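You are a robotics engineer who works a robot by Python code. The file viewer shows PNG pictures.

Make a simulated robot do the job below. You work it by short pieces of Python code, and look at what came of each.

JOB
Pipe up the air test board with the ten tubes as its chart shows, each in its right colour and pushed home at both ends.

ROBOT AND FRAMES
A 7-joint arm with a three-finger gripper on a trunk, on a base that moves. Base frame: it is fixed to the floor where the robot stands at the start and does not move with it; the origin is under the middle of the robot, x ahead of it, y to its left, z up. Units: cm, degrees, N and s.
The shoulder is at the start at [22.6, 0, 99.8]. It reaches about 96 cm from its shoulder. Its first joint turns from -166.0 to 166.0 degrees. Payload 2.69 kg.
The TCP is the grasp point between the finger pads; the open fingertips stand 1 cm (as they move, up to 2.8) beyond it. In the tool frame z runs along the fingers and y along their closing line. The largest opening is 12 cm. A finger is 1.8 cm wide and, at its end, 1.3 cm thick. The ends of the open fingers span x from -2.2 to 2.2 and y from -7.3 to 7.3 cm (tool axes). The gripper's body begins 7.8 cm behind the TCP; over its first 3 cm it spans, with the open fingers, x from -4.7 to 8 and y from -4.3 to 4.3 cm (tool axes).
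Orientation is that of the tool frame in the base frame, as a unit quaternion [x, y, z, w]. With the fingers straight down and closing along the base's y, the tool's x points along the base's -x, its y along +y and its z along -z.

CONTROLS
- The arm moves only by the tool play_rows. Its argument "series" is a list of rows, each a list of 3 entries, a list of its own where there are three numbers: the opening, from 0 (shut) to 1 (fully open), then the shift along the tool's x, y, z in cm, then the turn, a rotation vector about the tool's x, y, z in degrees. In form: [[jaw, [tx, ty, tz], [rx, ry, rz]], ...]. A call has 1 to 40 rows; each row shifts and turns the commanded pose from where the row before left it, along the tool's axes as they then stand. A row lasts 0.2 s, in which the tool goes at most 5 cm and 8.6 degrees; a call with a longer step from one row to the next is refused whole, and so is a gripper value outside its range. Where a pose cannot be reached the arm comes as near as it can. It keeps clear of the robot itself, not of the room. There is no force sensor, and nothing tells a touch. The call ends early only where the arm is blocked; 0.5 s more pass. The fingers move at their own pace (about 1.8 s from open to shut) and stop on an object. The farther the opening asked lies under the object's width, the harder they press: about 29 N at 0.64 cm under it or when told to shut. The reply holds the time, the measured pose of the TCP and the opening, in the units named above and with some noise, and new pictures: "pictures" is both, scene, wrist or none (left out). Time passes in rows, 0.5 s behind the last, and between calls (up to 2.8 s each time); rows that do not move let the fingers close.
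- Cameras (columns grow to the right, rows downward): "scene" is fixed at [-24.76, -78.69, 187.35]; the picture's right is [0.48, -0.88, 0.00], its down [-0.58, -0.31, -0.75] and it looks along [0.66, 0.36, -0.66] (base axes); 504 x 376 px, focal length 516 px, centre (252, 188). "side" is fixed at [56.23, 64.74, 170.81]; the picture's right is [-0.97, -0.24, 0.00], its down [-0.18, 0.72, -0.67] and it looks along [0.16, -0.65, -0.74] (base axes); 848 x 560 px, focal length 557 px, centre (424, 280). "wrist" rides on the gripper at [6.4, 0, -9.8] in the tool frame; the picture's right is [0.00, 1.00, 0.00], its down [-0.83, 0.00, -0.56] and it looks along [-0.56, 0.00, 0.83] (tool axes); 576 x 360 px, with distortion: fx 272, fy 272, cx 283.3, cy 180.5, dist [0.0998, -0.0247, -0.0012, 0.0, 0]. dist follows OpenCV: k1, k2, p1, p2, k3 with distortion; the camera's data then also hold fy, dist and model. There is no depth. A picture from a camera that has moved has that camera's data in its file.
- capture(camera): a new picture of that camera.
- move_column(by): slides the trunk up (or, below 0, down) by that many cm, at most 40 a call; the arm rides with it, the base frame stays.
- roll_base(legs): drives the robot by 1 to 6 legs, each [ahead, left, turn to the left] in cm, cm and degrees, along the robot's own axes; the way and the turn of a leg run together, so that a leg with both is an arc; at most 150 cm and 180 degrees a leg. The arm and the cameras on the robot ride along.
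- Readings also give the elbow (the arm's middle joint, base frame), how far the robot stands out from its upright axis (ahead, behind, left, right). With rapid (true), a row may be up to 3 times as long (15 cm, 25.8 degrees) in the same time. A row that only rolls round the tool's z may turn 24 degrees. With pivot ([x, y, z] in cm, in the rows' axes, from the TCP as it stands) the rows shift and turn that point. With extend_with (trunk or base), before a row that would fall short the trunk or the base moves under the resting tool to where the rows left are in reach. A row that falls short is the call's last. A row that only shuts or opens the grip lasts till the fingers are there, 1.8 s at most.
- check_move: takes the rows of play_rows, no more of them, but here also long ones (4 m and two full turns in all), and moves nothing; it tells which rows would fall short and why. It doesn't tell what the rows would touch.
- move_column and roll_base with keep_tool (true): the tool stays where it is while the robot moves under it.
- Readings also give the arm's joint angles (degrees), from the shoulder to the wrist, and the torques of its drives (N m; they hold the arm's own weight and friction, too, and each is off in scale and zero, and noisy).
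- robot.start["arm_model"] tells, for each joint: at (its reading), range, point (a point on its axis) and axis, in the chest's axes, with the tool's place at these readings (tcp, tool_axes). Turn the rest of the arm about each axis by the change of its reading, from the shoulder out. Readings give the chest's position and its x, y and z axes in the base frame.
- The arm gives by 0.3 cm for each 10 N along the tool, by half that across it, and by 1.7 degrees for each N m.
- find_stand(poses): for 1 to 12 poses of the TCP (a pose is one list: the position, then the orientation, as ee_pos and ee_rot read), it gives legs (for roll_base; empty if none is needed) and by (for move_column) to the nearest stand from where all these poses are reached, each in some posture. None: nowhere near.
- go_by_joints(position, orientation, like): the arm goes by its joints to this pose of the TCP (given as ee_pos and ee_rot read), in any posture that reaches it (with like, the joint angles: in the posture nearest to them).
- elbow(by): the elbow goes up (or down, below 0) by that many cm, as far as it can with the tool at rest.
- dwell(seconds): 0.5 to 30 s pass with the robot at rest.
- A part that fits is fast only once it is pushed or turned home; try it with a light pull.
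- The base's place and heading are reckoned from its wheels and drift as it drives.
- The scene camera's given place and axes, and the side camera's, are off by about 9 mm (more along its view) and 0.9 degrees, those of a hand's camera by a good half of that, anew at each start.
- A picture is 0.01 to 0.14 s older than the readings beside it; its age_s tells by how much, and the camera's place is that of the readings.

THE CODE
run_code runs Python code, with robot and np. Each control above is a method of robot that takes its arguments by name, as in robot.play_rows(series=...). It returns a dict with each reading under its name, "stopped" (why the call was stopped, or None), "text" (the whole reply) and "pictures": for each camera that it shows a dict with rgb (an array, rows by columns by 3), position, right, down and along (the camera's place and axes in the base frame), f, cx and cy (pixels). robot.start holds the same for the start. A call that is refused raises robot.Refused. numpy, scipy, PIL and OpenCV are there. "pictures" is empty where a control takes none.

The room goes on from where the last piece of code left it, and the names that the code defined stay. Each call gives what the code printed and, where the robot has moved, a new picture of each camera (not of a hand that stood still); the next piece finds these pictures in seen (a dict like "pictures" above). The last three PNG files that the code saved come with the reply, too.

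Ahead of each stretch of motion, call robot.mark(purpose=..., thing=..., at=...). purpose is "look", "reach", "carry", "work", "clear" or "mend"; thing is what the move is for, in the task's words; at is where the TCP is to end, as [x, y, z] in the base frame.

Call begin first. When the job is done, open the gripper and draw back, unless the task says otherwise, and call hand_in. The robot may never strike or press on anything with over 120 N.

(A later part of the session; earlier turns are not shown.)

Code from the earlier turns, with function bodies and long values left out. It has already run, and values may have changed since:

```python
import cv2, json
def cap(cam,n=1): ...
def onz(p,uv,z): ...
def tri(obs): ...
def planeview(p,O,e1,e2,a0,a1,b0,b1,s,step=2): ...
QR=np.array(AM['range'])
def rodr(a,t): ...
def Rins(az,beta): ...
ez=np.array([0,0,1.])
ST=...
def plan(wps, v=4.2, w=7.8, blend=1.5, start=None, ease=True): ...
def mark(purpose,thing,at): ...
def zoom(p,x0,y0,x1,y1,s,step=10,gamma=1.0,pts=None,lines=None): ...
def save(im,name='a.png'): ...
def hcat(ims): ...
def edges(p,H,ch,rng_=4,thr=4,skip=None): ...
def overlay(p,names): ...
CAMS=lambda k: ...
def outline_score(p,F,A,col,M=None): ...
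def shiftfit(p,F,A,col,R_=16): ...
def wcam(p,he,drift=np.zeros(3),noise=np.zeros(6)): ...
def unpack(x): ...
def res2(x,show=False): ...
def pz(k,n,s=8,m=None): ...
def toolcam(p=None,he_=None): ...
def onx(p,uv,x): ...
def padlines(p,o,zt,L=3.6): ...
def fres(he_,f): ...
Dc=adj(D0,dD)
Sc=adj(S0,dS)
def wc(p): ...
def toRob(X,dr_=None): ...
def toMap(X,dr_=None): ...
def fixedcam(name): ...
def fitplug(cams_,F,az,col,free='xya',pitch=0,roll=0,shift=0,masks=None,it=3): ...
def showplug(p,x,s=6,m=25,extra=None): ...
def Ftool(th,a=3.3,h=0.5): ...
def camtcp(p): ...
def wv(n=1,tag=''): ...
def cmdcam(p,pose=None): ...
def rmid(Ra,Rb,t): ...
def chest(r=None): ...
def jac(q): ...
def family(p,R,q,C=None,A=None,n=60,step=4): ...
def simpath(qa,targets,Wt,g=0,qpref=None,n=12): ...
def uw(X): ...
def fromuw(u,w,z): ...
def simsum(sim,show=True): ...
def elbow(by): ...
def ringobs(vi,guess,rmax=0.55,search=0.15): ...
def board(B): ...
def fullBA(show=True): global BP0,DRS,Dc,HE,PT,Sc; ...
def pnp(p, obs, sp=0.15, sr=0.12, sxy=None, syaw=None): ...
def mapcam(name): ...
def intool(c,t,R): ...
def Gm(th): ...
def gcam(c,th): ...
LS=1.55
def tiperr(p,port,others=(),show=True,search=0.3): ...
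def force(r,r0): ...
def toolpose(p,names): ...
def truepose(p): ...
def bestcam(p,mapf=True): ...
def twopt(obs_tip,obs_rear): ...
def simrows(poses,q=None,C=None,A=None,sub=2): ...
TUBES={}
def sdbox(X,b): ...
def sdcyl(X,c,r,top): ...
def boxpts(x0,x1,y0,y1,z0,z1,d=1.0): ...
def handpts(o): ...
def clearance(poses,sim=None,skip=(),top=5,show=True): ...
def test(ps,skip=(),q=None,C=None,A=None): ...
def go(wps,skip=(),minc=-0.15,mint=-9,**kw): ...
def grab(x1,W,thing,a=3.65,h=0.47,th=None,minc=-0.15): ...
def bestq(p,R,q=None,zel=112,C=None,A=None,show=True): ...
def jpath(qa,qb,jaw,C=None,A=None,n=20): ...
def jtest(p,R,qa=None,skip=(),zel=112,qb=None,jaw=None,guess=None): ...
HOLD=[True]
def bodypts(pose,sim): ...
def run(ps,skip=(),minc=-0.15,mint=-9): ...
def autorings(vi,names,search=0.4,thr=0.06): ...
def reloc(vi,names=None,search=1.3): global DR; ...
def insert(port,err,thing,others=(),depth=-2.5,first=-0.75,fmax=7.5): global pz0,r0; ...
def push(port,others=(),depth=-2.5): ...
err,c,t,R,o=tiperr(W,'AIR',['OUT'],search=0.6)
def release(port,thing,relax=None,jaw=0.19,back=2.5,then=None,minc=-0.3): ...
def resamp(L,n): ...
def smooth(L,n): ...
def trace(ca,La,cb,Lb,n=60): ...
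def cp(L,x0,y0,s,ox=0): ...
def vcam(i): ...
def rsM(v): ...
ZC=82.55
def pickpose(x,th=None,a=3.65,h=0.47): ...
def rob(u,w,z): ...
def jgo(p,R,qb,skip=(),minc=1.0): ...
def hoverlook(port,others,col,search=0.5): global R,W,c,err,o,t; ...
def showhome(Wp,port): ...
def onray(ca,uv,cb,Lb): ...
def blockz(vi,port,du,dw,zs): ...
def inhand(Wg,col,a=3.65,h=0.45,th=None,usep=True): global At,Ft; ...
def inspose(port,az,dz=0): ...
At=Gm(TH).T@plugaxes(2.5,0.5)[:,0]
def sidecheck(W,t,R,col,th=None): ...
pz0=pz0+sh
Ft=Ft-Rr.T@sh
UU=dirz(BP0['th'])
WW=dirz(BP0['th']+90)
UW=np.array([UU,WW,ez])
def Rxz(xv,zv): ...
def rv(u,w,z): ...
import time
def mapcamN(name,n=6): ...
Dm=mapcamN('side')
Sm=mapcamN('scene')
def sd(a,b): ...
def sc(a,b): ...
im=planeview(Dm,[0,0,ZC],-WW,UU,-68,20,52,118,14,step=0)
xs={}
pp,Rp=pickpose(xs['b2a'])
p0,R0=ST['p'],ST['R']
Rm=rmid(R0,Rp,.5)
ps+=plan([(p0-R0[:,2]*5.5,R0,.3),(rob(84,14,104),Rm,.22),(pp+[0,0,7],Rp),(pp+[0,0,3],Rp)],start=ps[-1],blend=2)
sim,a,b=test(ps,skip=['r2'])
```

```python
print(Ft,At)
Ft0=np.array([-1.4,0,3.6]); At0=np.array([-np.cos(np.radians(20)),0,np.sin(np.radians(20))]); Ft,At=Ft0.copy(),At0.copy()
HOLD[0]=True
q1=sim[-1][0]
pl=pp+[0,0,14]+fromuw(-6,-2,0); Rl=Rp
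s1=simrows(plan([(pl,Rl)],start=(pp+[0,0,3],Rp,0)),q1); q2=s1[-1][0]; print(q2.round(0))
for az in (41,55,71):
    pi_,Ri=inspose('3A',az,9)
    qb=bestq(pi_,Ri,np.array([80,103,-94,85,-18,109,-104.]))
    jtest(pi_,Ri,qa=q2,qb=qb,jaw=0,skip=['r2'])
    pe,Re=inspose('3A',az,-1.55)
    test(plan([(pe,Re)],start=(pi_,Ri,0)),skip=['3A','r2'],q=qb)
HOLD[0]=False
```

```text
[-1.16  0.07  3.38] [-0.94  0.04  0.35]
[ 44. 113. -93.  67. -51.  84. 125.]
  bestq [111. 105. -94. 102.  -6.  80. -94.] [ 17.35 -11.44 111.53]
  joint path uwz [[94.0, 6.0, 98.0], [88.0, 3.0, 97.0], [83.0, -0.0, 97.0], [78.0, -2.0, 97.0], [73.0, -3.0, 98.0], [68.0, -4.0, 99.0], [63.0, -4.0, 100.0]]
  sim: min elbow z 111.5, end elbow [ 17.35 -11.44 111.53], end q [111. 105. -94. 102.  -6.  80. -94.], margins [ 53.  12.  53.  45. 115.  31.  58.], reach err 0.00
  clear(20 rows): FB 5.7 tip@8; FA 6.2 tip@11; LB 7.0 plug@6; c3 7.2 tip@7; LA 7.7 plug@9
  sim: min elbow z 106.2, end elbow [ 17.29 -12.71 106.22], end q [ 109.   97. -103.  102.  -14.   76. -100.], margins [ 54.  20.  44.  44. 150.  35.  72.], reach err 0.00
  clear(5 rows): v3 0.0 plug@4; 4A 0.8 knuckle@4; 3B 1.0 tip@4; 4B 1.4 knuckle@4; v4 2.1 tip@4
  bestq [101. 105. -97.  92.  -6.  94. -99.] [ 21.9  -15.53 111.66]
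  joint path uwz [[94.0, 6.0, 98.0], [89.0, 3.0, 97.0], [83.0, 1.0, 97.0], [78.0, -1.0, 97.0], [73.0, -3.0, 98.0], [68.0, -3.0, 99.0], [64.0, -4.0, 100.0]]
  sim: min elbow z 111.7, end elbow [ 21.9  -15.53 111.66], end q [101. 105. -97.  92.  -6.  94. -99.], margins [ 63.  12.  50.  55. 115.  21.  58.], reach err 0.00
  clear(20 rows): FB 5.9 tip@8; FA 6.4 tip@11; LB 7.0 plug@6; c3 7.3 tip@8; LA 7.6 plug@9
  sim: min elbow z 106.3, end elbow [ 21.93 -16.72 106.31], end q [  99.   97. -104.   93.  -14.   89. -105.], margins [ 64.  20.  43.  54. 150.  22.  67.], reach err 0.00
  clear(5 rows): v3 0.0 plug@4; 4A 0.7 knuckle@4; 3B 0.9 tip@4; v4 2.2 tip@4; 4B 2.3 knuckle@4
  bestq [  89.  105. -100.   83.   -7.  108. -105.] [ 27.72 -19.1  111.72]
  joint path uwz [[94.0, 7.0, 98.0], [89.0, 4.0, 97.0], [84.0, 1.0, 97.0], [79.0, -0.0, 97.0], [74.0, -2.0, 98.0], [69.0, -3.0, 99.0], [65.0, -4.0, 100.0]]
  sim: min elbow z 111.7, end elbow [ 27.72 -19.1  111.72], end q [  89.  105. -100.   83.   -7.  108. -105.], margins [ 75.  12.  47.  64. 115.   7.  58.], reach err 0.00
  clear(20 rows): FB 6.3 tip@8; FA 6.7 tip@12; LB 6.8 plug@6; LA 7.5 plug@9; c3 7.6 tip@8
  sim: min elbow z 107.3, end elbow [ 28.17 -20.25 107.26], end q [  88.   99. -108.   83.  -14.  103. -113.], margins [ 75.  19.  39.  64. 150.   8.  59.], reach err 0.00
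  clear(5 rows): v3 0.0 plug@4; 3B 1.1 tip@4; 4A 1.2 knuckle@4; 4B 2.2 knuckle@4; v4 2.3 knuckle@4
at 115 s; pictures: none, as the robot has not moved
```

```python
mark('clear','red tube',ps[3][0])
ps=[(p0,R0,0.3)]
ps+=plan([(p0-R0[:,2]*5.5,R0,.3),(rob(84,14,104),Rm,.22),(pp+[0,0,7],Rp),(pp+[0,0,3],Rp)],start=ps[-1],blend=2)
mark('reach','blue tube (valve 3 A to GRIP A), first end',ps[-1][0])
r=run(ps,skip=['r2'])
Wh=wv(1,'hover b2a')
x1,e,E=fitplug([bestcam(Wh)],xs['b2a'][:3],xs['b2a'][3],'b',shift=14); print(x1,e,x1-xs['b2a'])
save(showplug(bestcam(Wh),x1,6,40),'a.png')
```

```text
sim: min elbow z 106.5, end elbow [ 60.49 -18.03 111.72], end q [  33.  106. -105.   58.  -51.   75.  120.], margins [ 87.  12.  42.  19. 113.  18.  52.], reach err 0.00
  clear(25 rows): table 3.1 tip@24; ~r1 3.6 tip@0; AIR 4.5 tip@0; P 6.8 knuckle@0; AIRblk 8.9 tip@0
t 121.3 pos [100.76 -22.45  88.5 ] err [-0.06 -0.03  0.08] rot err [0.03 0.25 0.33] open 2.7 stopped None
  q [32.6, 108.1, -109.8, 57.5, -46.5, 73.9, 118.6] elbow [60.83, -17.22, 112.63] chest z 102.78
  view 50 hover b2a cam-cmd [-0.14 -0.05  0.07] [-0.07  0.25  0.18]
[103.7  -18.86  82.55  43.29   0.     0.  ] 0.5536312152992034 [ 0.08  0.41  0.   -3.24  0.    0.  ]
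at 121 s; pictures: scene, wrist, side, a.png
```

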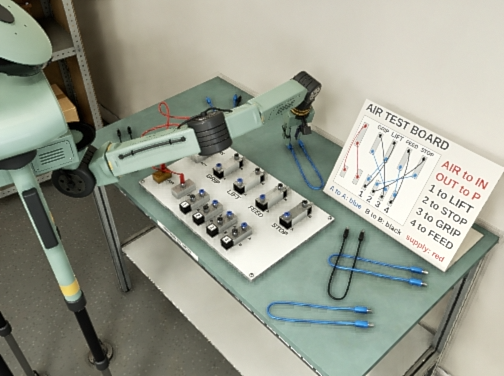

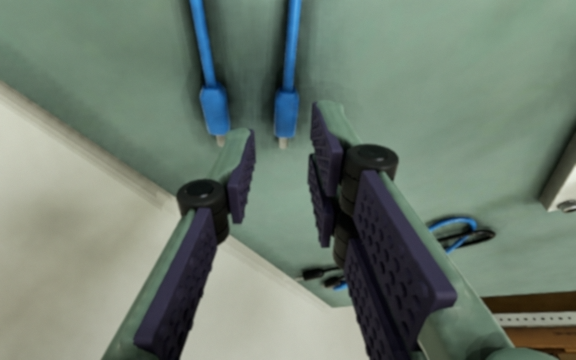

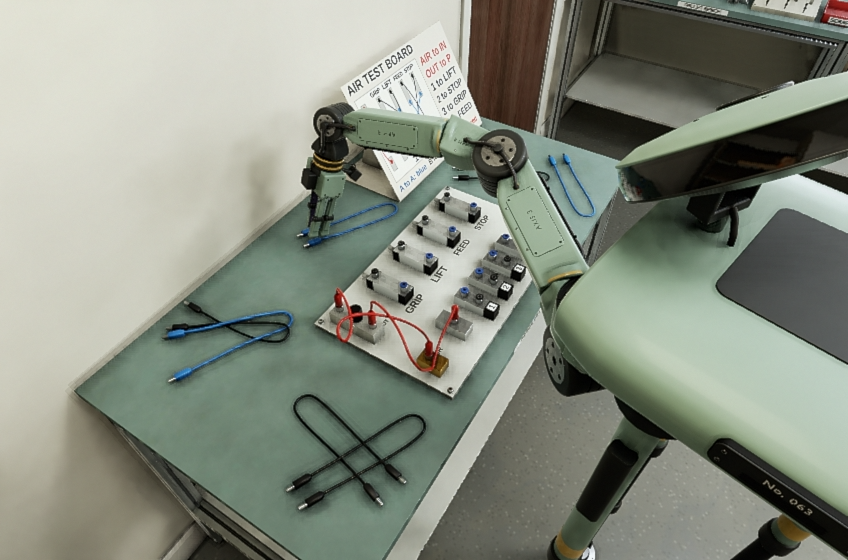

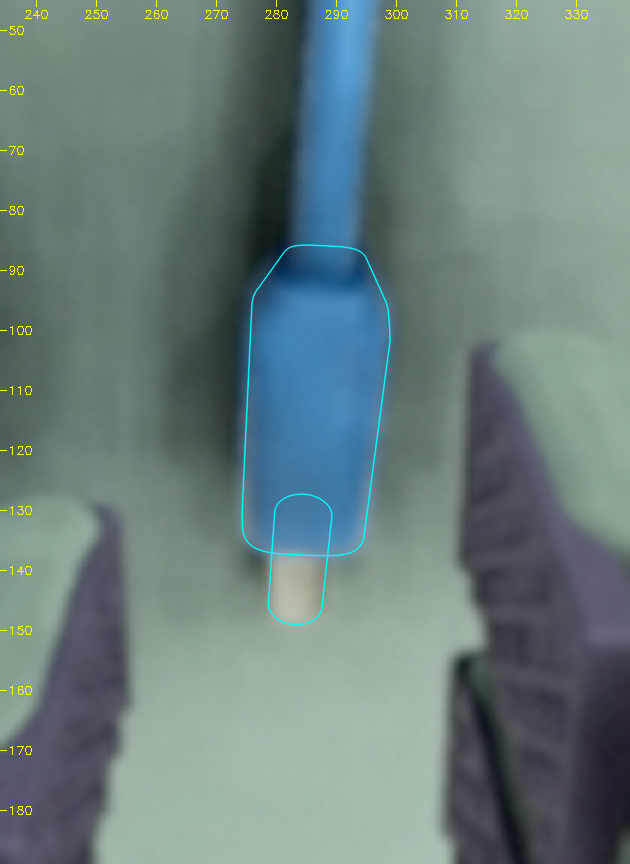

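```python
TB='blue tube (valve 3 A to GRIP A)'
r=grab(x1,Wh,TB); Wg=wv(1,'held b2a'); im=inhand(Wg,'b'); print(Ft,At)
Dm=mapcam('side'); Sm=mapcam('scene')
save(hcat([im,zoom(Dm,325,280,475,390,4,step=20),zoom(Sm,140,90,220,195,5,step=20)]),'a.png')
```

```text
sim: min elbow z 111.5, end elbow [ 60.02 -18.38 111.54], end q [  34.  106. -109.   62.  -50.   69.  124.], margins [130.  16.  37.  57. 114.  43.  48.], reach err 0.00
  clear(6 rows): table 0.0 tip@3; wall 10.0 body@0; chart 10.5 cam@0; board 11.0 knuckle@3; c2 12.6 cam@5
t 123.3 pos [100.87 -21.87  85.35] err [-0.04 -0.01  0.01] rot err [ 0.26 -0.03  0.08] open 1.34 stopped None
  q [33.8, 106.9, -111.3, 61.8, -47.6, 68.3, 123.2] elbow [60.26, -18.09, 111.79] chest z 102.78
  view 51 held b2a cam-cmd [-0.07 -0.    0.1 ] [ 0.28 -0.04  0.11]
  in hand [-1.37  0.01  3.57] 0.54 pitch free [-1.37  0.01  3.57] [-0.85  0.18] 0.53
[-1.4   0.01  3.62] [-0.94 -0.    0.34]
at 123 s; pictures: scene, wrist, side, a.png
```

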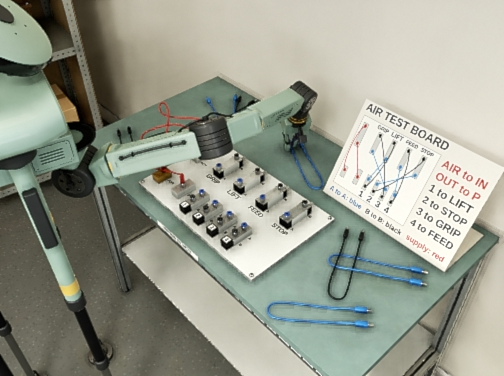

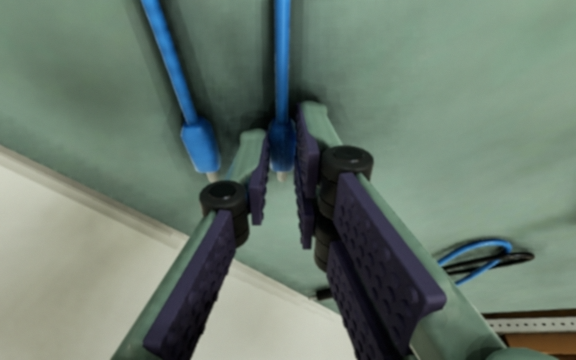

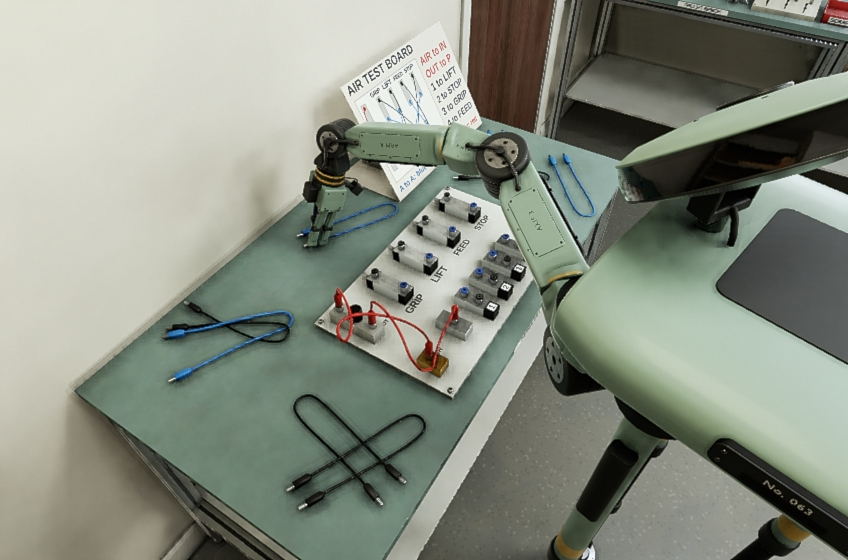

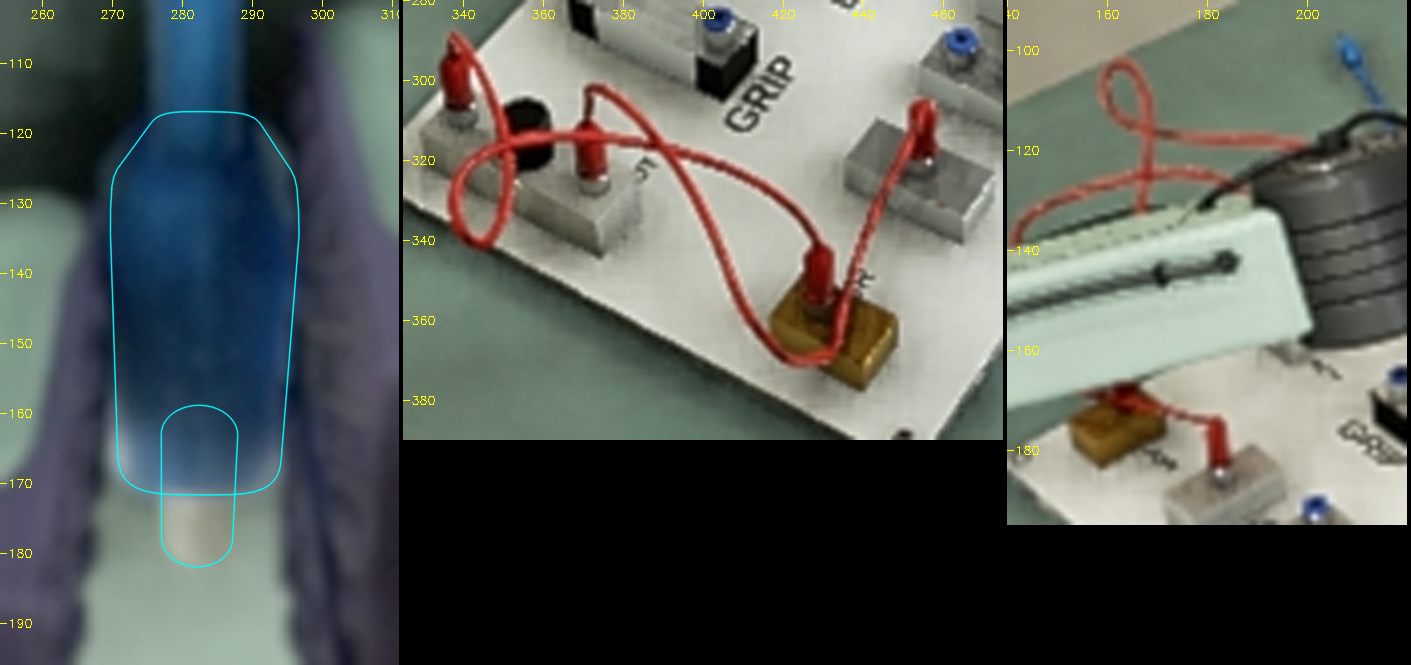

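```python
TUBES['r2']=resamp(np.array([[63.6,19.3,90],[63,22,93],[61,30,95],[60,38,96],[65,38,98],[71,35,97],[76,31,94],[76.2,29,91]]),40)
AZ=58
pi_,Ri=inspose('3A',AZ,7.5); ph_,Rh=inspose('3A',AZ-5,2.2)
pl=ST['p']+[0,0,12]+fromuw(-6,-3,0); Rl=rodr(ez,np.radians(15))@ST['R']
ps=plan([(ST['p']+[0,0,3],ST['R']),(pl,Rl)]); sim,a,b=test(ps)
qb=bestq(pi_,Ri,np.array([80,103,-94,85,-18,109,-104.])); jtest(pi_,Ri,qa=sim[-1][0],qb=qb,jaw=0)
mark('carry',TB,ph_)
run(ps); jgo(pi_,Ri,qb)
r=go([(ph_,Rh)],v=3)
hoverlook('3A',['2A','1A','3B','2B','1B','GA','LA'],'b')
```

```text
sim: min elbow z 112.8, end elbow [ 55.39 -18.98 115.96], end q [ 42. 112. -98.  63. -48.  86. 111.], margins [122.  11.  37.  60. 116.  29.  49.], reach err 0.00
  clear(5 rows): table 1.8 plug@0; wall 10.2 body@0; chart 11.0 cam@1; board 11.5 tip@2; c2 12.4 tip@3
  bestq [  98.  105.  -99.   91.   -6.   95. -102.] [ 23.04 -16.37 111.55]
  joint path uwz [[93.0, 6.0, 97.0], [89.0, 3.0, 96.0], [83.0, 0.0, 95.0], [78.0, -1.0, 95.0], [73.0, -3.0, 96.0], [69.0, -4.0, 97.0], [64.0, -4.0, 99.0]]
  sim: min elbow z 111.5, end elbow [ 23.04 -16.37 111.55], end q [  98.  105.  -99.   91.   -6.   95. -102.], margins [ 66.  12.  48.  56. 118.  20.  70.], reach err 0.00
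  clear(20 rows): FB 4.5 tip@8; FA 4.8 tip@11; LB 5.4 plug@6; c3 5.8 tip@7; LA 6.4 plug@9
  sim: min elbow z 112.8, end elbow [ 55.39 -18.98 115.96], end q [ 42. 112. -98.  63. -48.  86. 111.], margins [122.  11.  37.  60. 116.  29.  49.], reach err 0.00
  clear(5 rows): table 1.8 plug@0; wall 10.2 body@0; chart 11.0 cam@1; board 11.5 tip@2; c2 12.4 tip@3
t 124.9 pos [ 94.35 -22.62  97.37] err [0.09 0.16 0.03] rot err [-0.21 -0.05  0.03] open 1.34 stopped None
  q [42.0, 113.3, -99.3, 63.7, -46.4, 85.1, 110.2] elbow [55.49, -18.59, 116.39] chest z 102.74
Traceback (most recent call last):
  File "code96", line 8, in <module>
    run(ps); jgo(pi_,Ri,qb)
             ~~~^^^^^^^^^^^
  File "code57", line 6, in jgo
    r=robot.go_by_joints(position=[float(v) for v in p],orientation=[float(v) for v in Rot.from_matrix(R).as_quat()],like=[float(v) for v in qb])
Refused: it found no way there; nothing moved
at 125 s; pictures: scene, wrist, side
```

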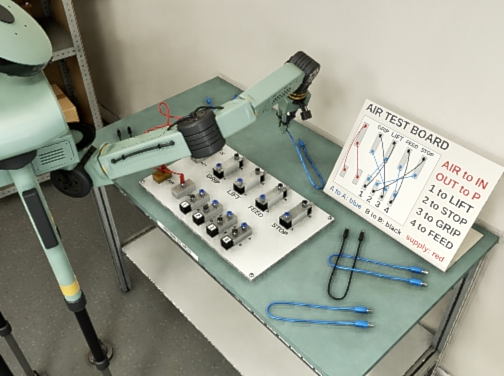

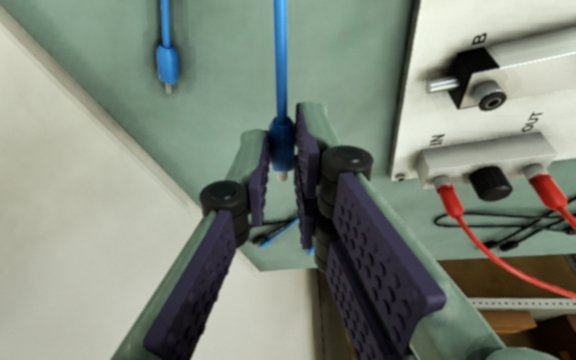

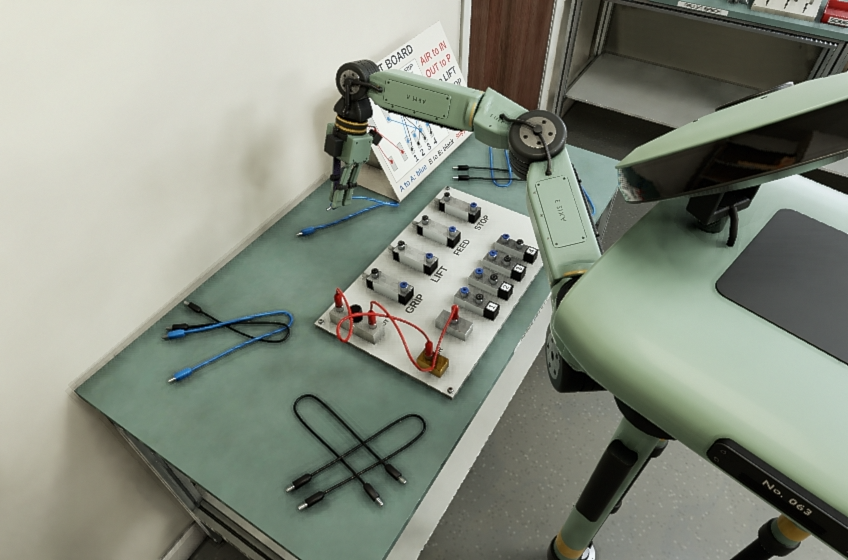

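```python
def jcarry(cands,skip=(),q0=[80,103,-94,85,-18,109,-104.],zel=112):
    for p,R in cands:
        qb=bestq(p,R,np.array(q0),zel); jtest(p,R,qb=qb,skip=skip)
        try: return jgo(p,R,qb,skip)
        except robot.Refused as e: print('refused',e)
    raise RuntimeError('no joint way')
c1=[(inspose('3A',az,7.5)[0]+fromuw(du,0,0),inspose('3A',az)[1]) for az,du in((66,1),(68,4),(70,7))]
jcarry(c1)
ph_,Rh=inspose('3A',58,2.2)
r=go([(ph_+[0,0,1.5],Rh),(ph_,Rh)],v=3,blend=.8)
hoverlook('3A',['2A','1A','3B','2B','1B','GA','LA'],'b')
```

```text
bestq [  91.  106. -102.   85.   -6.  102. -106.] [ 26.86 -18.6  111.83]
  joint path uwz [[94.0, 6.0, 97.0], [89.0, 3.0, 96.0], [84.0, 1.0, 95.0], [79.0, -1.0, 96.0], [74.0, -2.0, 96.0], [70.0, -3.0, 97.0], [65.0, -4.0, 99.0]]
  sim: min elbow z 111.8, end elbow [ 26.86 -18.6  111.83], end q [  91.  106. -102.   85.   -6.  102. -106.], margins [ 73.  11.  45.  62. 120.  13.  66.], reach err 0.00
  clear(20 rows): FB 4.9 tip@8; FA 5.0 tip@12; LB 5.4 plug@6; c3 6.1 tip@8; LA 6.4 plug@10
refused it found no way there; nothing moved
  bestq [  85.  105. -103.   79.   -6.  104. -106.] [ 30.08 -20.22 111.36]
  joint path uwz [[94.0, 7.0, 97.0], [90.0, 4.0, 96.0], [85.0, 2.0, 96.0], [81.0, -0.0, 96.0], [77.0, -2.0, 96.0], [73.0, -3.0, 97.0], [68.0, -4.0, 99.0]]
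  sim: min elbow z 111.4, end elbow [ 30.08 -20.22 111.36], end q [  85.  105. -103.   79.   -6.  104. -106.], margins [ 79.  11.  44.  62. 120.  11.  66.], reach err 0.00
  clear(20 rows): FA 5.2 tip@13; LB 5.5 plug@7; FB 5.6 tip@9; c3 6.5 tip@8; LA 6.5 plug@11
refused it found no way there; nothing moved
  bestq [  79.  106. -105.   73.   -5.  105. -107.] [ 33.82 -21.45 111.49]
  joint path uwz [[94.0, 7.0, 97.0], [90.0, 5.0, 96.0], [86.0, 2.0, 96.0], [83.0, 1.0, 96.0], [79.0, -1.0, 96.0], [75.0, -3.0, 97.0], [71.0, -4.0, 99.0]]
  sim: min elbow z 111.5, end elbow [ 33.82 -21.45 111.49], end q [  79.  106. -105.   73.   -5.  105. -107.], margins [ 85.  11.  42.  62. 120.  10.  65.], reach err 0.00
  clear(20 rows): LB 5.6 plug@8; FA 5.7 tip@14; FB 6.2 tip@10; c2 6.8 plug@7; LA 6.8 plug@12
refused it found no way there; nothing moved
Traceback (most recent call last):
  File "code97", line 8, in <module>
    jcarry(c1)
    ~~~~~~^^^^
  File "code97", line 6, in jcarry
    raise RuntimeError('no joint way')
RuntimeError: no joint way
at 125 s; pictures: scene, wrist, side
```

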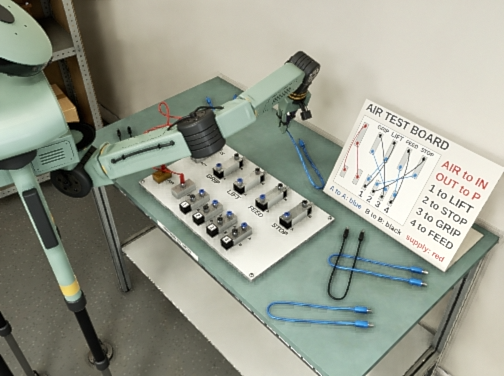

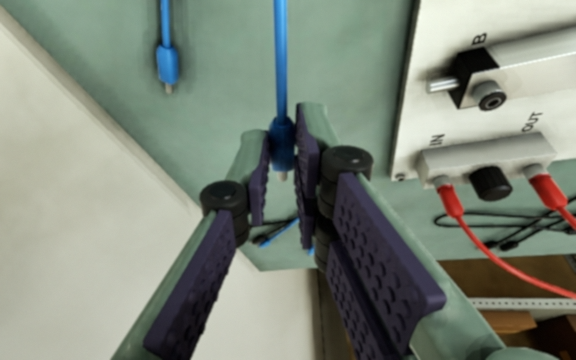

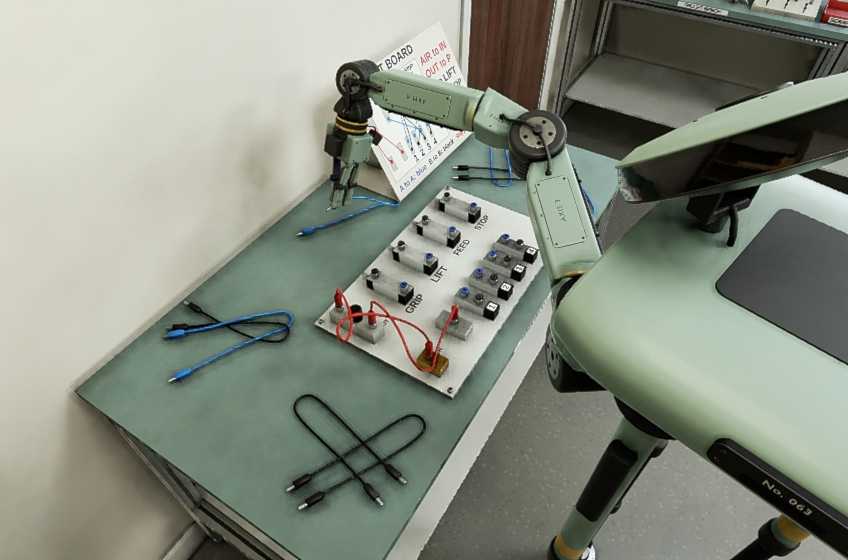

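```python
def Rh_(az,beta,roll=0): return Rins(az,beta)@rodr(ez,np.radians(roll))
ph_,Rh=inspose('3A',58,2.2); p0,R0=ST['p'],ST['R']
t0=time.time()
qb=bestq(*inspose('3A',60,6),np.array([80,103,-94,85,-18,109,-104.]))
pj,sj=jpath(np.array(ST['last']['joint angles']),qb,0,n=6)
ps=plan([(a,b) for a,b,c in pj]+[(ph_,Rh)]); test(ps); print(time.time()-t0)
print([(UW@b).round(1).tolist() for a,b,c in pj])
for az1,b1,az2,b2 in [(-30,90,40,70),(-60,100,20,80),(-30,75,30,50),(-30,60,30,35),(-40,110,60,90)]:
    ps=plan([(rob(88,3,99),Rh_(az1,b1)),(rob(76,-2,99),Rh_(az2,b2)),(ph_+[0,0,3],Rh),(ph_,Rh)],blend=2); print(az1,b1,az2,b2); test(ps)
```

```text
bestq [  96.  105. -102.   90.   -6.   96. -105.] [ 23.93 -16.99 111.46]
  sim: min elbow z 93.8, end elbow [ 23.45 -16.61  93.81], end q [ 97.  74. -76.  91. -34. 103. -80.], margins [ 67.  12.  50.  56. 113.   9.  65.], reach err 0.00
  clear(28 rows): 3A 2.2 plug@27; 3B 3.3 plug@27; v3 3.8 plug@27; FA 3.9 tip@15; FB 3.9 tip@11
0.20617246627807617
[[[0.3, -1.0, 0.0], [-0.9, -0.2, 0.4], [-0.4, -0.2, -0.9]], [[0.7, -0.7, 0.0], [-0.6, -0.6, 0.6], [-0.4, -0.4, -0.8]], [[1.0, -0.2, 0.0], [-0.2, -0.7, 0.7], [-0.1, -0.7, -0.7]], [[0.9, 0.3, 0.1], [0.2, -0.6, 0.8], [0.3, -0.7, -0.6]], [[0.6, 0.8, 0.1], [0.3, -0.4, 0.9], [0.7, -0.5, -0.5]], [[0.1, 1.0, 0.2], [0.3, -0.2, 0.9], [0.9, 0.0, -0.3]]]
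-30 90 40 70
  sim: min elbow z 92.6, end elbow [ 23.94 -16.54  92.63], end q [ 97.  72. -74.  91. -35. 105. -79.], margins [67. 12. 50. 49. 92. 10. 65.], reach err 0.00
  clear(31 rows): 3A 2.2 plug@30; 3B 3.3 plug@30; v3 3.8 plug@30; 4A 4.5 knuckle@30; 4B 5.3 tip@30
-60 100 20 80
  sim: min elbow z 91.7, end elbow [ 24.28 -16.5   91.88], end q [ 96.  71. -72.  91. -36. 106. -77.], margins [68. 12. 50. 44. 95.  9. 65.], reach err 0.00
  clear(30 rows): 3A 2.2 plug@29; 3B 3.3 plug@29; v3 3.8 plug@29; 4A 4.5 knuckle@29; 4B 5.3 tip@29
-30 75 30 50
  sim: min elbow z 89.6, end elbow [ 25.34 -16.37  89.93], end q [ 95.  67. -68.  91. -39. 108. -74.], margins [69. 12. 50. 42. 83.  6. 64.], reach err 0.00
  clear(29 rows): 3A 2.2 plug@28; 3B 3.3 plug@28; v3 3.8 plug@28; 4A 4.5 knuckle@28; 4B 5.3 tip@28
-30 60 30 35
  sim: min elbow z 89.3, end elbow [ 25.48 -16.36  89.7 ], end q [ 95.  67. -67.  91. -40. 108. -74.], margins [69. 11. 50. 34. 74.  6. 64.], reach err 0.00
  clear(28 rows): 3A 2.2 plug@27; 3B 3.3 plug@27; v3 3.8 plug@27; 4A 4.5 knuckle@27; 4B 5.3 tip@27
-40 110 60 90
  sim: min elbow z 96.1, end elbow [ 22.72 -16.72  96.11], end q [ 98.  78. -81.  91. -30. 101. -84.], margins [66.  8. 48. 48. 95.  2. 65.], reach err 0.00
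  clear(35 rows): 3A 2.2 plug@34; 3B 3.3 plug@34; v3 3.8 plug@34; 4A 4.5 knuckle@34; 4B 5.3 tip@34
at 125 s; pictures: none, as the robot has not moved
```

```python
ph_,Rh=inspose('3A',52,2.2)
wp=[(a+[0,0,1.5],b) for a,b,c in pj[:-1]]+[(ph_+[0,0,3.5],Rh),(ph_,Rh)]
ps=plan(wp,blend=1.5); sim,a,b=test(ps+[(ph_-[0,0,z],Rh,0) for z in (1,2,3,3.75)],skip=['3A'])
print({k:v for k,v in b.items() if v[1] in('forearm','elbow','upper','wrist')})
r=run(ps)
hoverlook('3A',['2A','1A','3B','2B','1B','GA','LA'],'b')
```

```text
sim: min elbow z 91.0, end elbow [ 21.86 -14.37  90.95], end q [102.  70. -78.  95. -38.  99. -80.], margins [ 62.  12.  50.  52. 113.   9.  65.], reach err 0.00
  clear(31 rows): v3 0.0 plug@30; 4A 0.8 knuckle@30; 3B 0.9 tip@30; v4 2.2 tip@30; 4B 2.2 knuckle@30
{'~r2': (17.6, 'upper', 0), 'AIR': (21.6, 'upper', 0), 'AIRblk': (22.2, 'upper', 0)}
  sim: min elbow z 91.5, end elbow [ 22.3  -14.97  91.53], end q [101.  70. -73.  95. -37. 100. -75.], margins [ 63.  12.  50.  52. 113.   9.  65.], reach err 0.00
  clear(27 rows): 3A 2.2 plug@26; 3B 3.3 plug@26; v3 3.8 plug@26; 4A 4.5 tip@26; 4B 5.1 tip@26
t 130.8 pos [ 59.13 -24.16  93.37] err [ 0.21 -0.02  0.08] rot err [0.06 0.13 0.25] open 1.34 stopped None
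  q [97.4, 62.5, -65.0, 95.0, -43.3, 105.5, -69.3] elbow [24.84, -14.84, 87.96] chest z 103.17
  view 52 over 3A cam-cmd [-0.08 -0.11 -0.22] [-0.05  0.16  0.15]
  ring 3A [280.14 195.19] 0.006  ring 2A [254.69 127.4 ] 0.464  ring 1A [235.15  86.34] 0.014  ring 3B [222.39 215.2 ] 0.425  ring 2B [210.71 142.83] 0.037  ring 1B [196.88  93.82] 0.064  ring GA [322.54  31.51] 0.187  ring LA [368.38  85.29] 0.026
  pnp [ 0.04 -0.18  0.09  0.05 -0.12  0.04] 0.3 tip-port (u,w,z) [ 0.06 -0.27  2.08] axis [-0. -0. -1.]
at 131 s; pictures: scene, wrist, side, a.png
```

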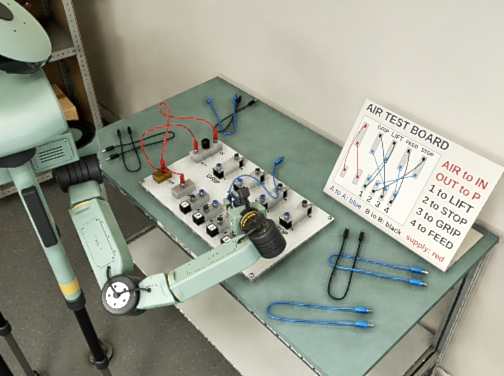

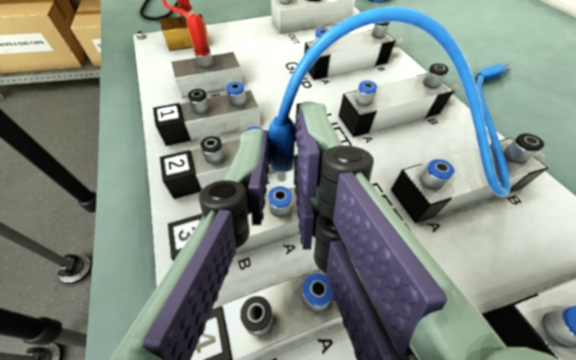

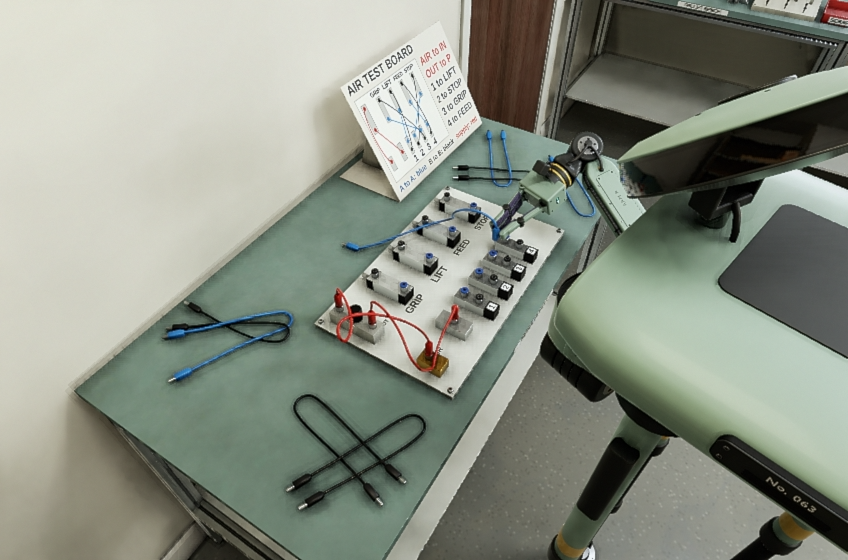

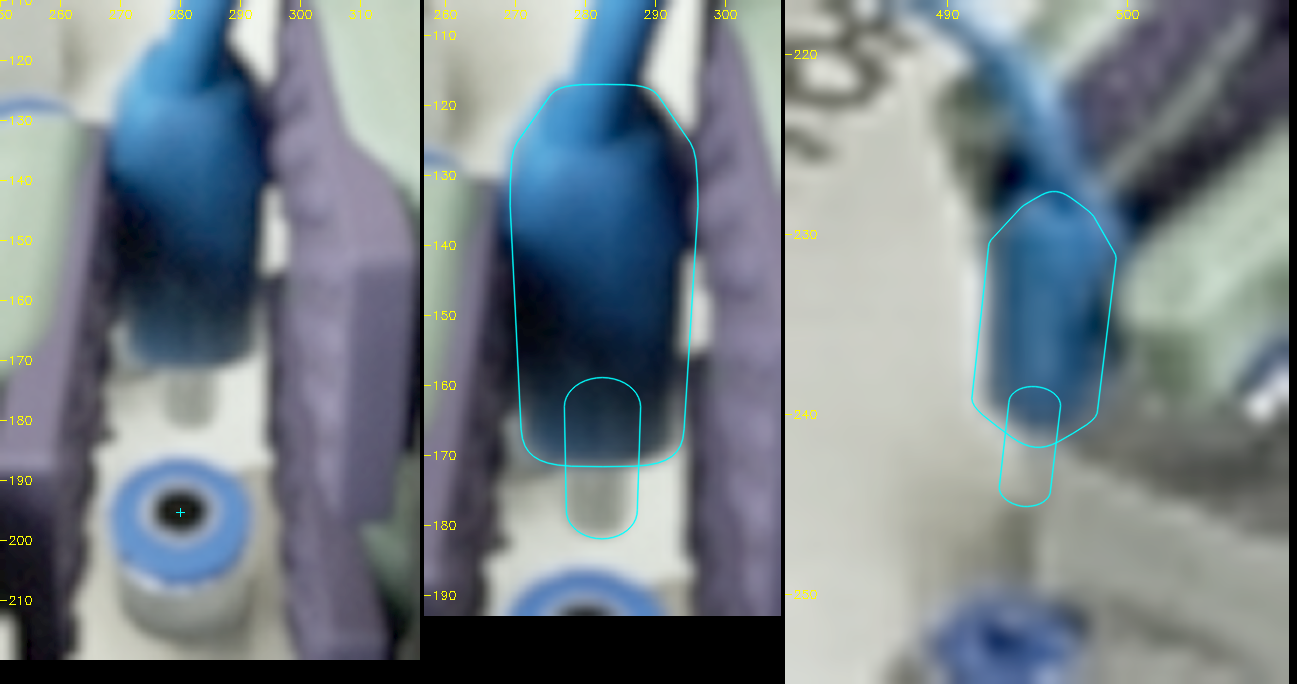

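```python
Wp=insert('3A',err,TB,others=['1A','2B','1B','LA'],depth=-2.3); showhome(Wp,'3A')
```

```text
entered: F [-1.31 -0.2  -3.25] err [0.02 0.09 0.03] open 1.34
  pushed: F [ -2.66   0.45 -15.13] err [0.12 0.1  0.7 ] open 1.34
  view 53 home 3A cam-cmd [ 0.07 -0.19  0.53] [ 0.45 -0.68  0.07]
  tip-port [ 0.01  0.08 -1.59]
at 133 s; pictures: scene, wrist, side, a.png
```

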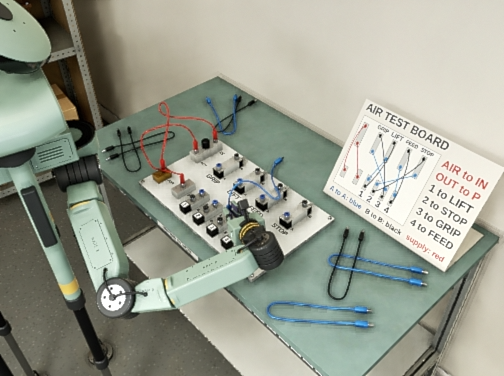

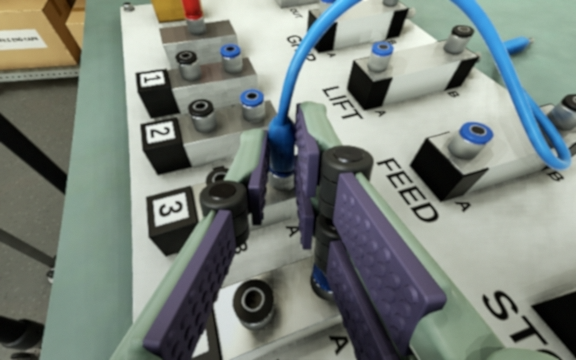

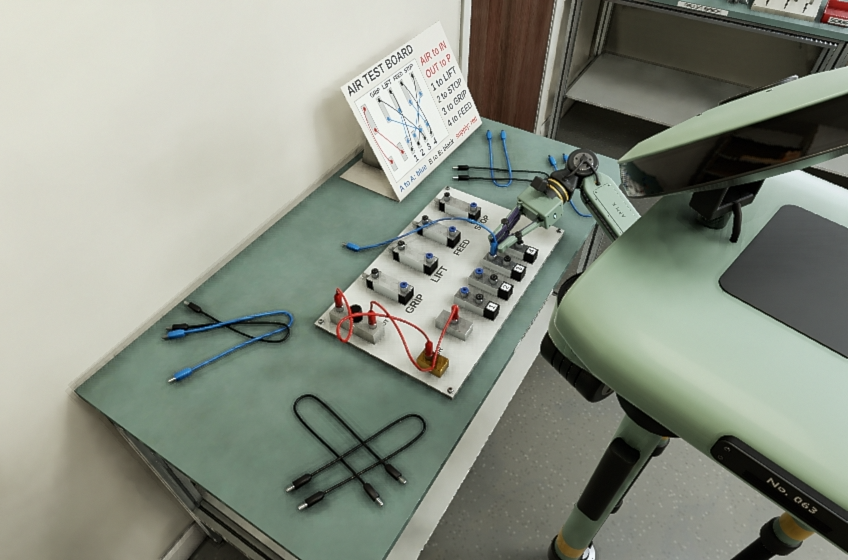

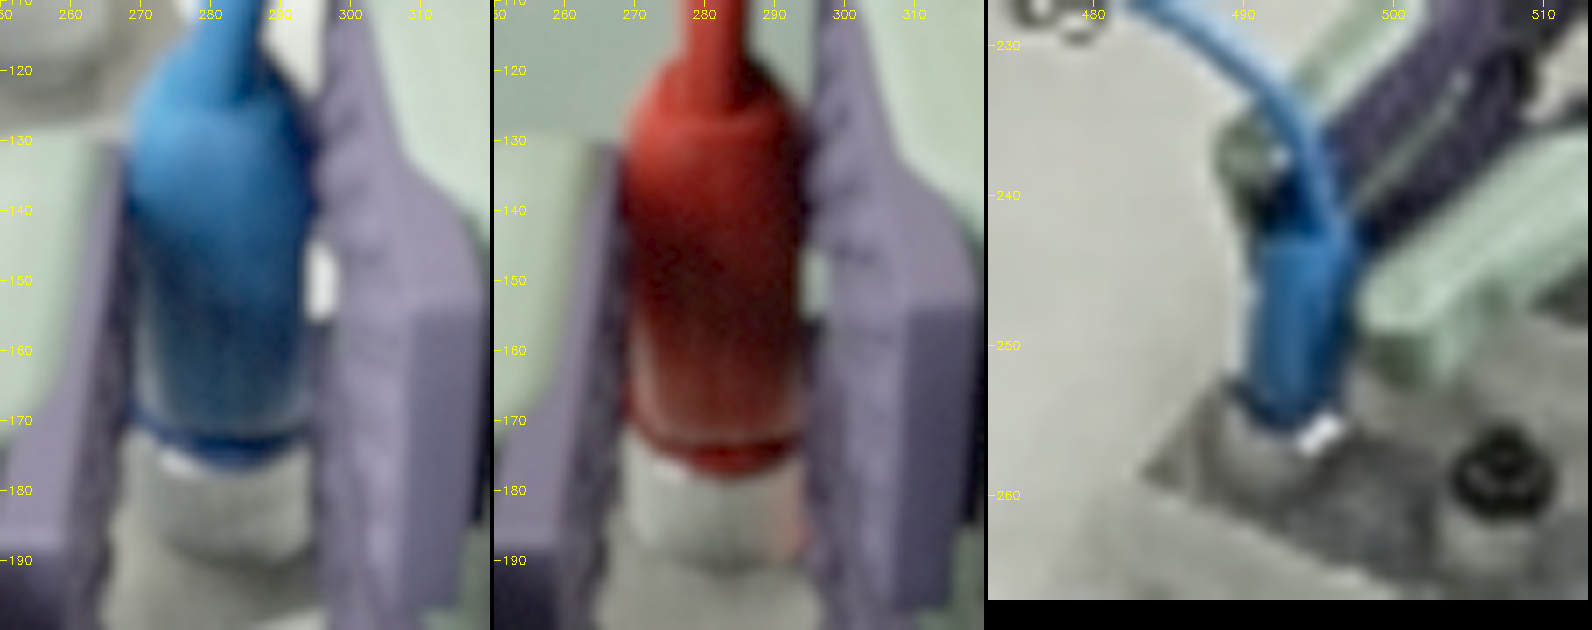

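```python
Dm=mapcamN('side',3); Sm=mapcamN('scene',3)
save(hcat([zoom(Dm,335,195,515,275,5,step=10,gamma=.85),zoom(Sm,225,148,295,215,7,step=10,gamma=.85)]),'a.png')
save(hcat([zoom(Dm,325,280,475,390,5,step=10),zoom(Sm,130,90,225,195,6,step=10)]),'b.png')
```

```text
at 133 s; pictures: a.png, b.png
```

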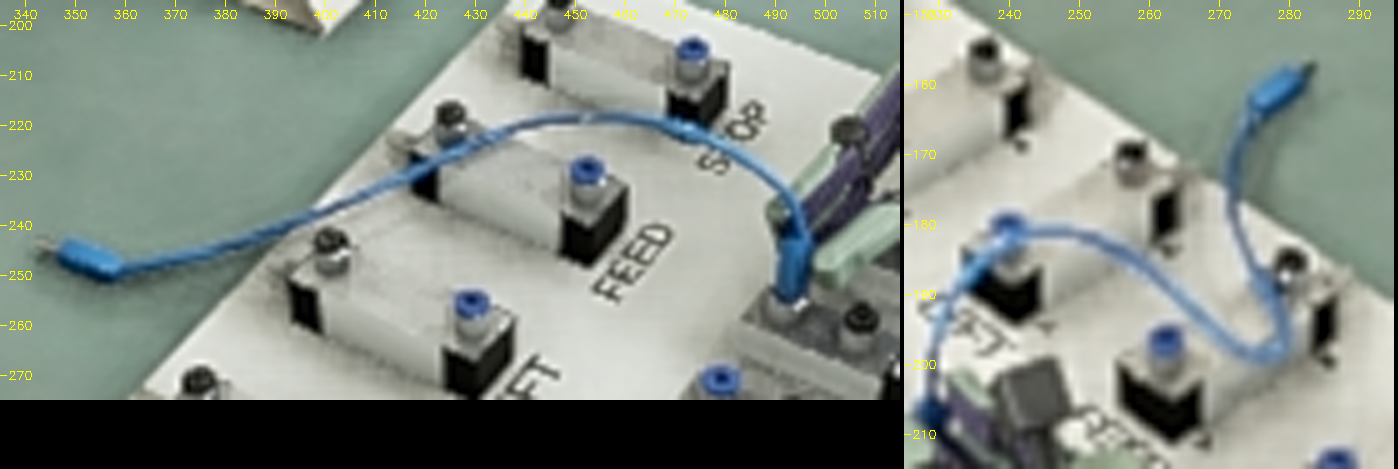

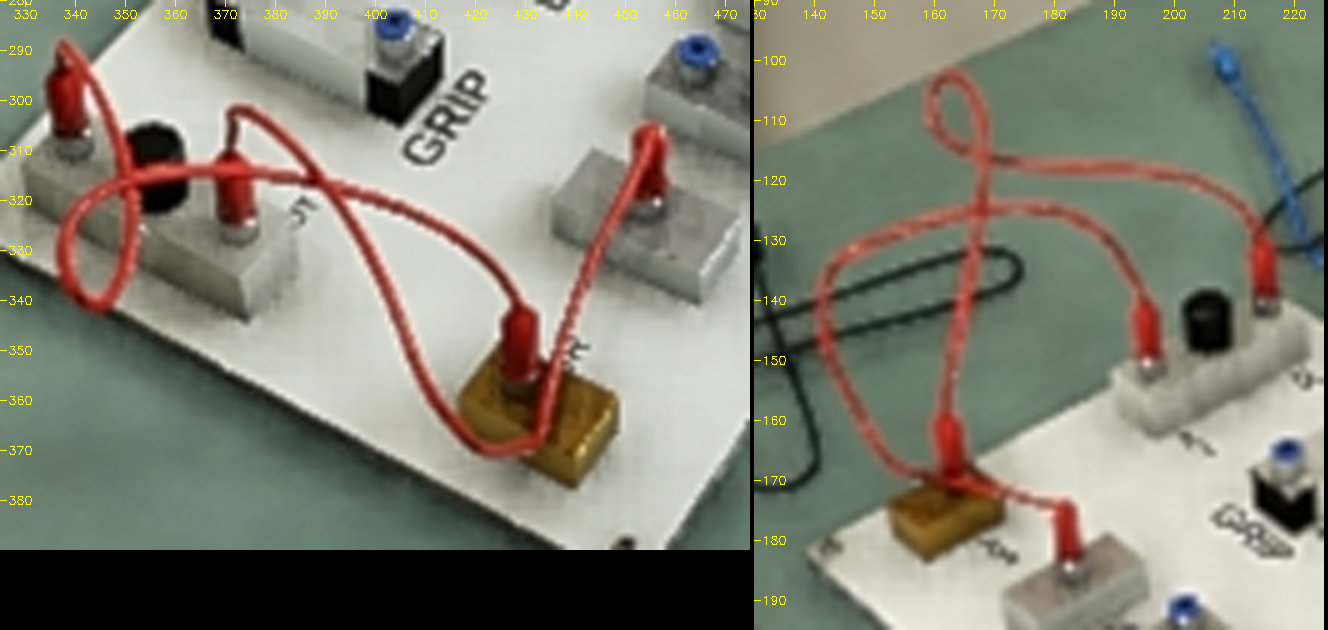

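```python
TUBES['r2']=trace(Dm,cp([(232,150),(240,108),(280,130),(330,190),(380,290),(420,380),(460,438),(500,452),(540,430),(560,350),(600,230),(645,135)],325,280,5),Sm,cp([(1146,305),(1105,235),(1050,208),(980,208),(900,225),(840,255),(822,310),(845,390),(890,460),(950,483),(1010,495),(1065,505)],130,90,6,754))
TUBES['r1']=trace(Dm,cp([(65,62),(65,42),(100,90),(128,170),(128,250),(100,308),(68,270),(80,210),(140,177),(230,170),(330,188),(430,222),(500,275),(518,308)],325,280,5),Sm,cp([(1263,238),(1230,190),(1150,168),(1050,165),(975,155),(935,120),(935,85),(955,74),(982,110),(982,190),(968,290),(955,380),(948,415)],130,90,6,754))
TUBES['b2']=trace(Dm,cp([(795,235),(780,190),(730,150),(660,122),(590,118),(520,128),(440,163),(330,205),(230,247),(122,270)],335,195,5),Sm,cp([(932,400),(945,320),(975,260),(1020,232),(1090,240),(1160,285),(1220,340),(1265,357),(1285,330),(1258,280),(1232,210),(1235,160),(1252,112)],225,148,7,904))
xf=twopt([(Dm,cp([(36,243)],335,195,5)[0]),(Sm,cp([(1318,64)],225,148,7,904)[0])],[(Dm,cp([(122,269)],335,195,5)[0]),(Sm,cp([(1252,112)],225,148,7,904)[0])]); print(xf)
xf,e,E=fitplug([Dm],[xf[0],xf[1],ZC],xf[3],'b',shift=4); print(xf,uw(xf[:3]),e)
save(hcat([showplug(Dm,xf,14,12),showplug(Sm,xf,14,12)]),'a.png')
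```

```text
len 43.0 mean gap 0.13 [[76.0, 29.0, 91.0], [75.0, 30.0, 95.0], [73.0, 31.0, 97.0], [69.0, 33.0, 98.0], [66.0, 35.0, 98.0], [63.0, 37.0, 96.0], [61.0, 36.0, 92.0], [61.0, 34.0, 89.0], [61.0, 31.0, 87.0], [63.0, 27.0, 87.0], [63.0, 23.0, 88.0], [64.0, 20.0, 90.0]]
len 42.4 mean gap 0.15 [[84.0, 29.0, 92.0], [82.0, 30.0, 95.0], [79.0, 32.0, 96.0], [76.0, 35.0, 97.0], [74.0, 37.0, 97.0], [72.0, 41.0, 98.0], [73.0, 40.0, 101.0], [73.0, 36.0, 100.0], [70.0, 34.0, 98.0], [68.0, 32.0, 96.0], [66.0, 30.0, 94.0], [64.0, 29.0, 90.0]]
len 43.1 mean gap 0.1 [[65.0, -0.0, 90.0], [67.0, 0.0, 94.0], [71.0, 1.0, 94.0], [74.0, -0.0, 93.0], [76.0, -2.0, 90.0], [78.0, -5.0, 88.0], [81.0, -4.0, 86.0], [83.0, -1.0, 86.0], [85.0, 3.0, 86.0], [87.0, 6.0, 85.0], [90.0, 8.0, 83.0], [93.0, 10.0, 83.0]]
len 4.7 [0.7 0.5] [0. 0.]
[ 94.87 -20.59  82.7  -12.42   1.38   0.  ]
[ 94.77 -20.7   82.55 -10.48   0.     0.  ] [96.4  10.75 82.55] 0.7067751440137264
at 133 s; pictures: a.png
```

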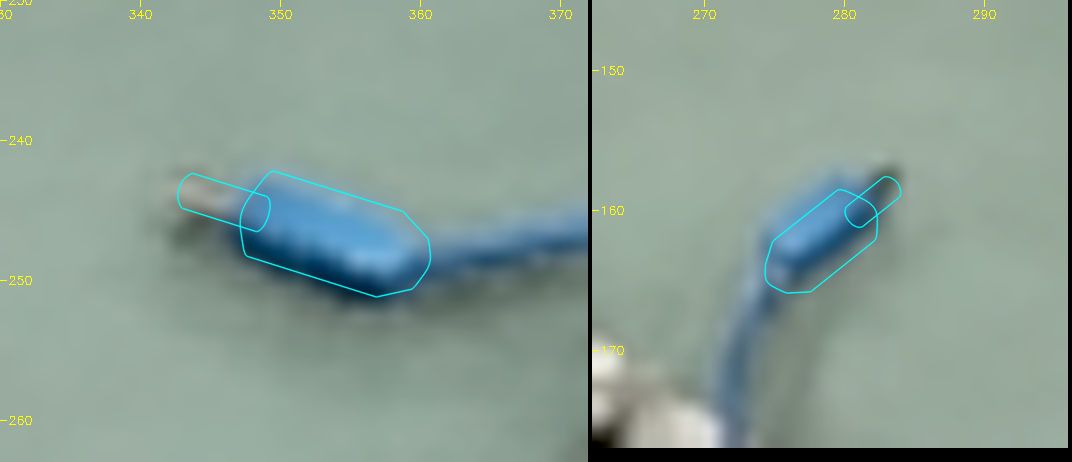

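```python
def relpath(relax=-1.72,jaw=0.19,back=2.5):
    R=ST['R']; b=-R[:,2].copy(); b[2]=0; b/=np.linalg.norm(b); p=pz0+[0,0,relax]
    return [(p,R,0.0),(p,R,jaw)],(p+b*back+[0,0,1.2],R),b
HOLD[0]=False
pp,Rp=pickpose(xf); pre,w0,bk=relpath()
for qq,el in family(pp,Rp,np.array([45,106,-105,70,-50,68,-170.]))[::3]: print(qq.round(0),el)
R0=ST['R']
for mid in [[(w0[0]+bk*2+[0,0,7],R0),(rob(80,0,104),rmid(R0,Rp,.55))],[(w0[0]+bk*2+[0,0,7],R0),(rob(76,-2,104),Rh_(70,75)),(rob(88,6,100),Rh_(130,100))]]:
    ps=pre+plan([w0]+mid+[(pp+[0,0,7],Rp,.22),(pp+[0,0,3],Rp)],start=pre[-1],v=3.6,blend=1.2); sim,a,b=test(ps,skip=['3A'])
    print([s[0].round(0).tolist() for s in sim[::5]])
```

```text
[  50.  123. -115.  100.  -64.   44. -163.] [ 50.17 -17.95 121.86]
[  53.  118. -109.  100.  -71.   49. -160.] [ 49.14 -19.56 119.32]
[  55.  112. -103.  100.  -77.   55. -158.] [ 48.27 -21.01 116.36]
[  56.  106.  -98.  100.  -83.   61. -157.] [ 47.66 -22.19 113.04]
[  56.  100.  -92.  100.  -89.   68. -156.] [ 47.35 -23.03 109.46]
[  56.   93.  -87.  100.  -94.   74. -156.] [ 47.39 -23.45 105.73]
[  56.   87.  -81.  100.  -99.   81. -157.] [ 47.77 -23.45 101.99]
[  54.   80.  -76.  100. -105.   87. -159.] [ 48.49 -23.01  98.34]
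[  53.   74.  -70.  100. -110.   93. -160.] [ 49.51 -22.17  94.91]
[  50.   69.  -64.  100. -116.   99. -163.] [ 50.79 -20.97  91.79]
[  47.   63.  -58.  100. -121.  104. -166.] [ 52.24 -19.5   89.05]
[  43.   59.  -51.  100. -127.  109. -169.] [ 53.81 -17.84  86.72]
  sim: min elbow z 88.2, end elbow [ 47.3  -22.95 109.91], end q [  57.  100.  -88.   99.  -87.   71. -157.], margins [63. 19. 59. 48. 77.  9. 14.], reach err 0.00
  clear(26 rows): ~b2 0.1 tip@0; 3B 0.7 tip@1; 4A 0.7 knuckle@0; v3 1.1 tip@1; v4 2.2 tip@1
[[101.0, 63.0, -73.0, 95.0, -44.0, 103.0, -76.0], [98.0, 78.0, -72.0, 87.0, -32.0, 105.0, -80.0], [82.0, 92.0, -73.0, 82.0, -38.0, 106.0, -109.0], [70.0, 104.0, -76.0, 79.0, -48.0, 101.0, -136.0], [61.0, 104.0, -81.0, 92.0, -69.0, 84.0, -153.0], [57.0, 100.0, -88.0, 99.0, -87.0, 71.0, -157.0]]
  sim: min elbow z 88.2, end elbow [ 47.63 -23.41 105.93], end q [  56.   93.  -82.   99.  -93.   78. -157.], margins [63. 12. 65. 48. 71. 10. 15.], reach err 0.00
  clear(29 rows): ~b2 0.1 tip@0; 3B 0.7 tip@1; 4A 0.7 knuckle@0; v3 1.1 tip@1; v4 2.2 tip@1
[[101.0, 63.0, -73.0, 95.0, -44.0, 103.0, -76.0], [98.0, 79.0, -72.0, 88.0, -33.0, 104.0, -78.0], [84.0, 104.0, -76.0, 89.0, -46.0, 100.0, -83.0], [69.0, 110.0, -76.0, 90.0, -62.0, 101.0, -97.0], [59.0, 108.0, -77.0, 94.0, -78.0, 97.0, -121.0], [56.0, 98.0, -79.0, 98.0, -89.0, 84.0, -152.0]]
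at 133 s; pictures: none, as the robot has not moved
```

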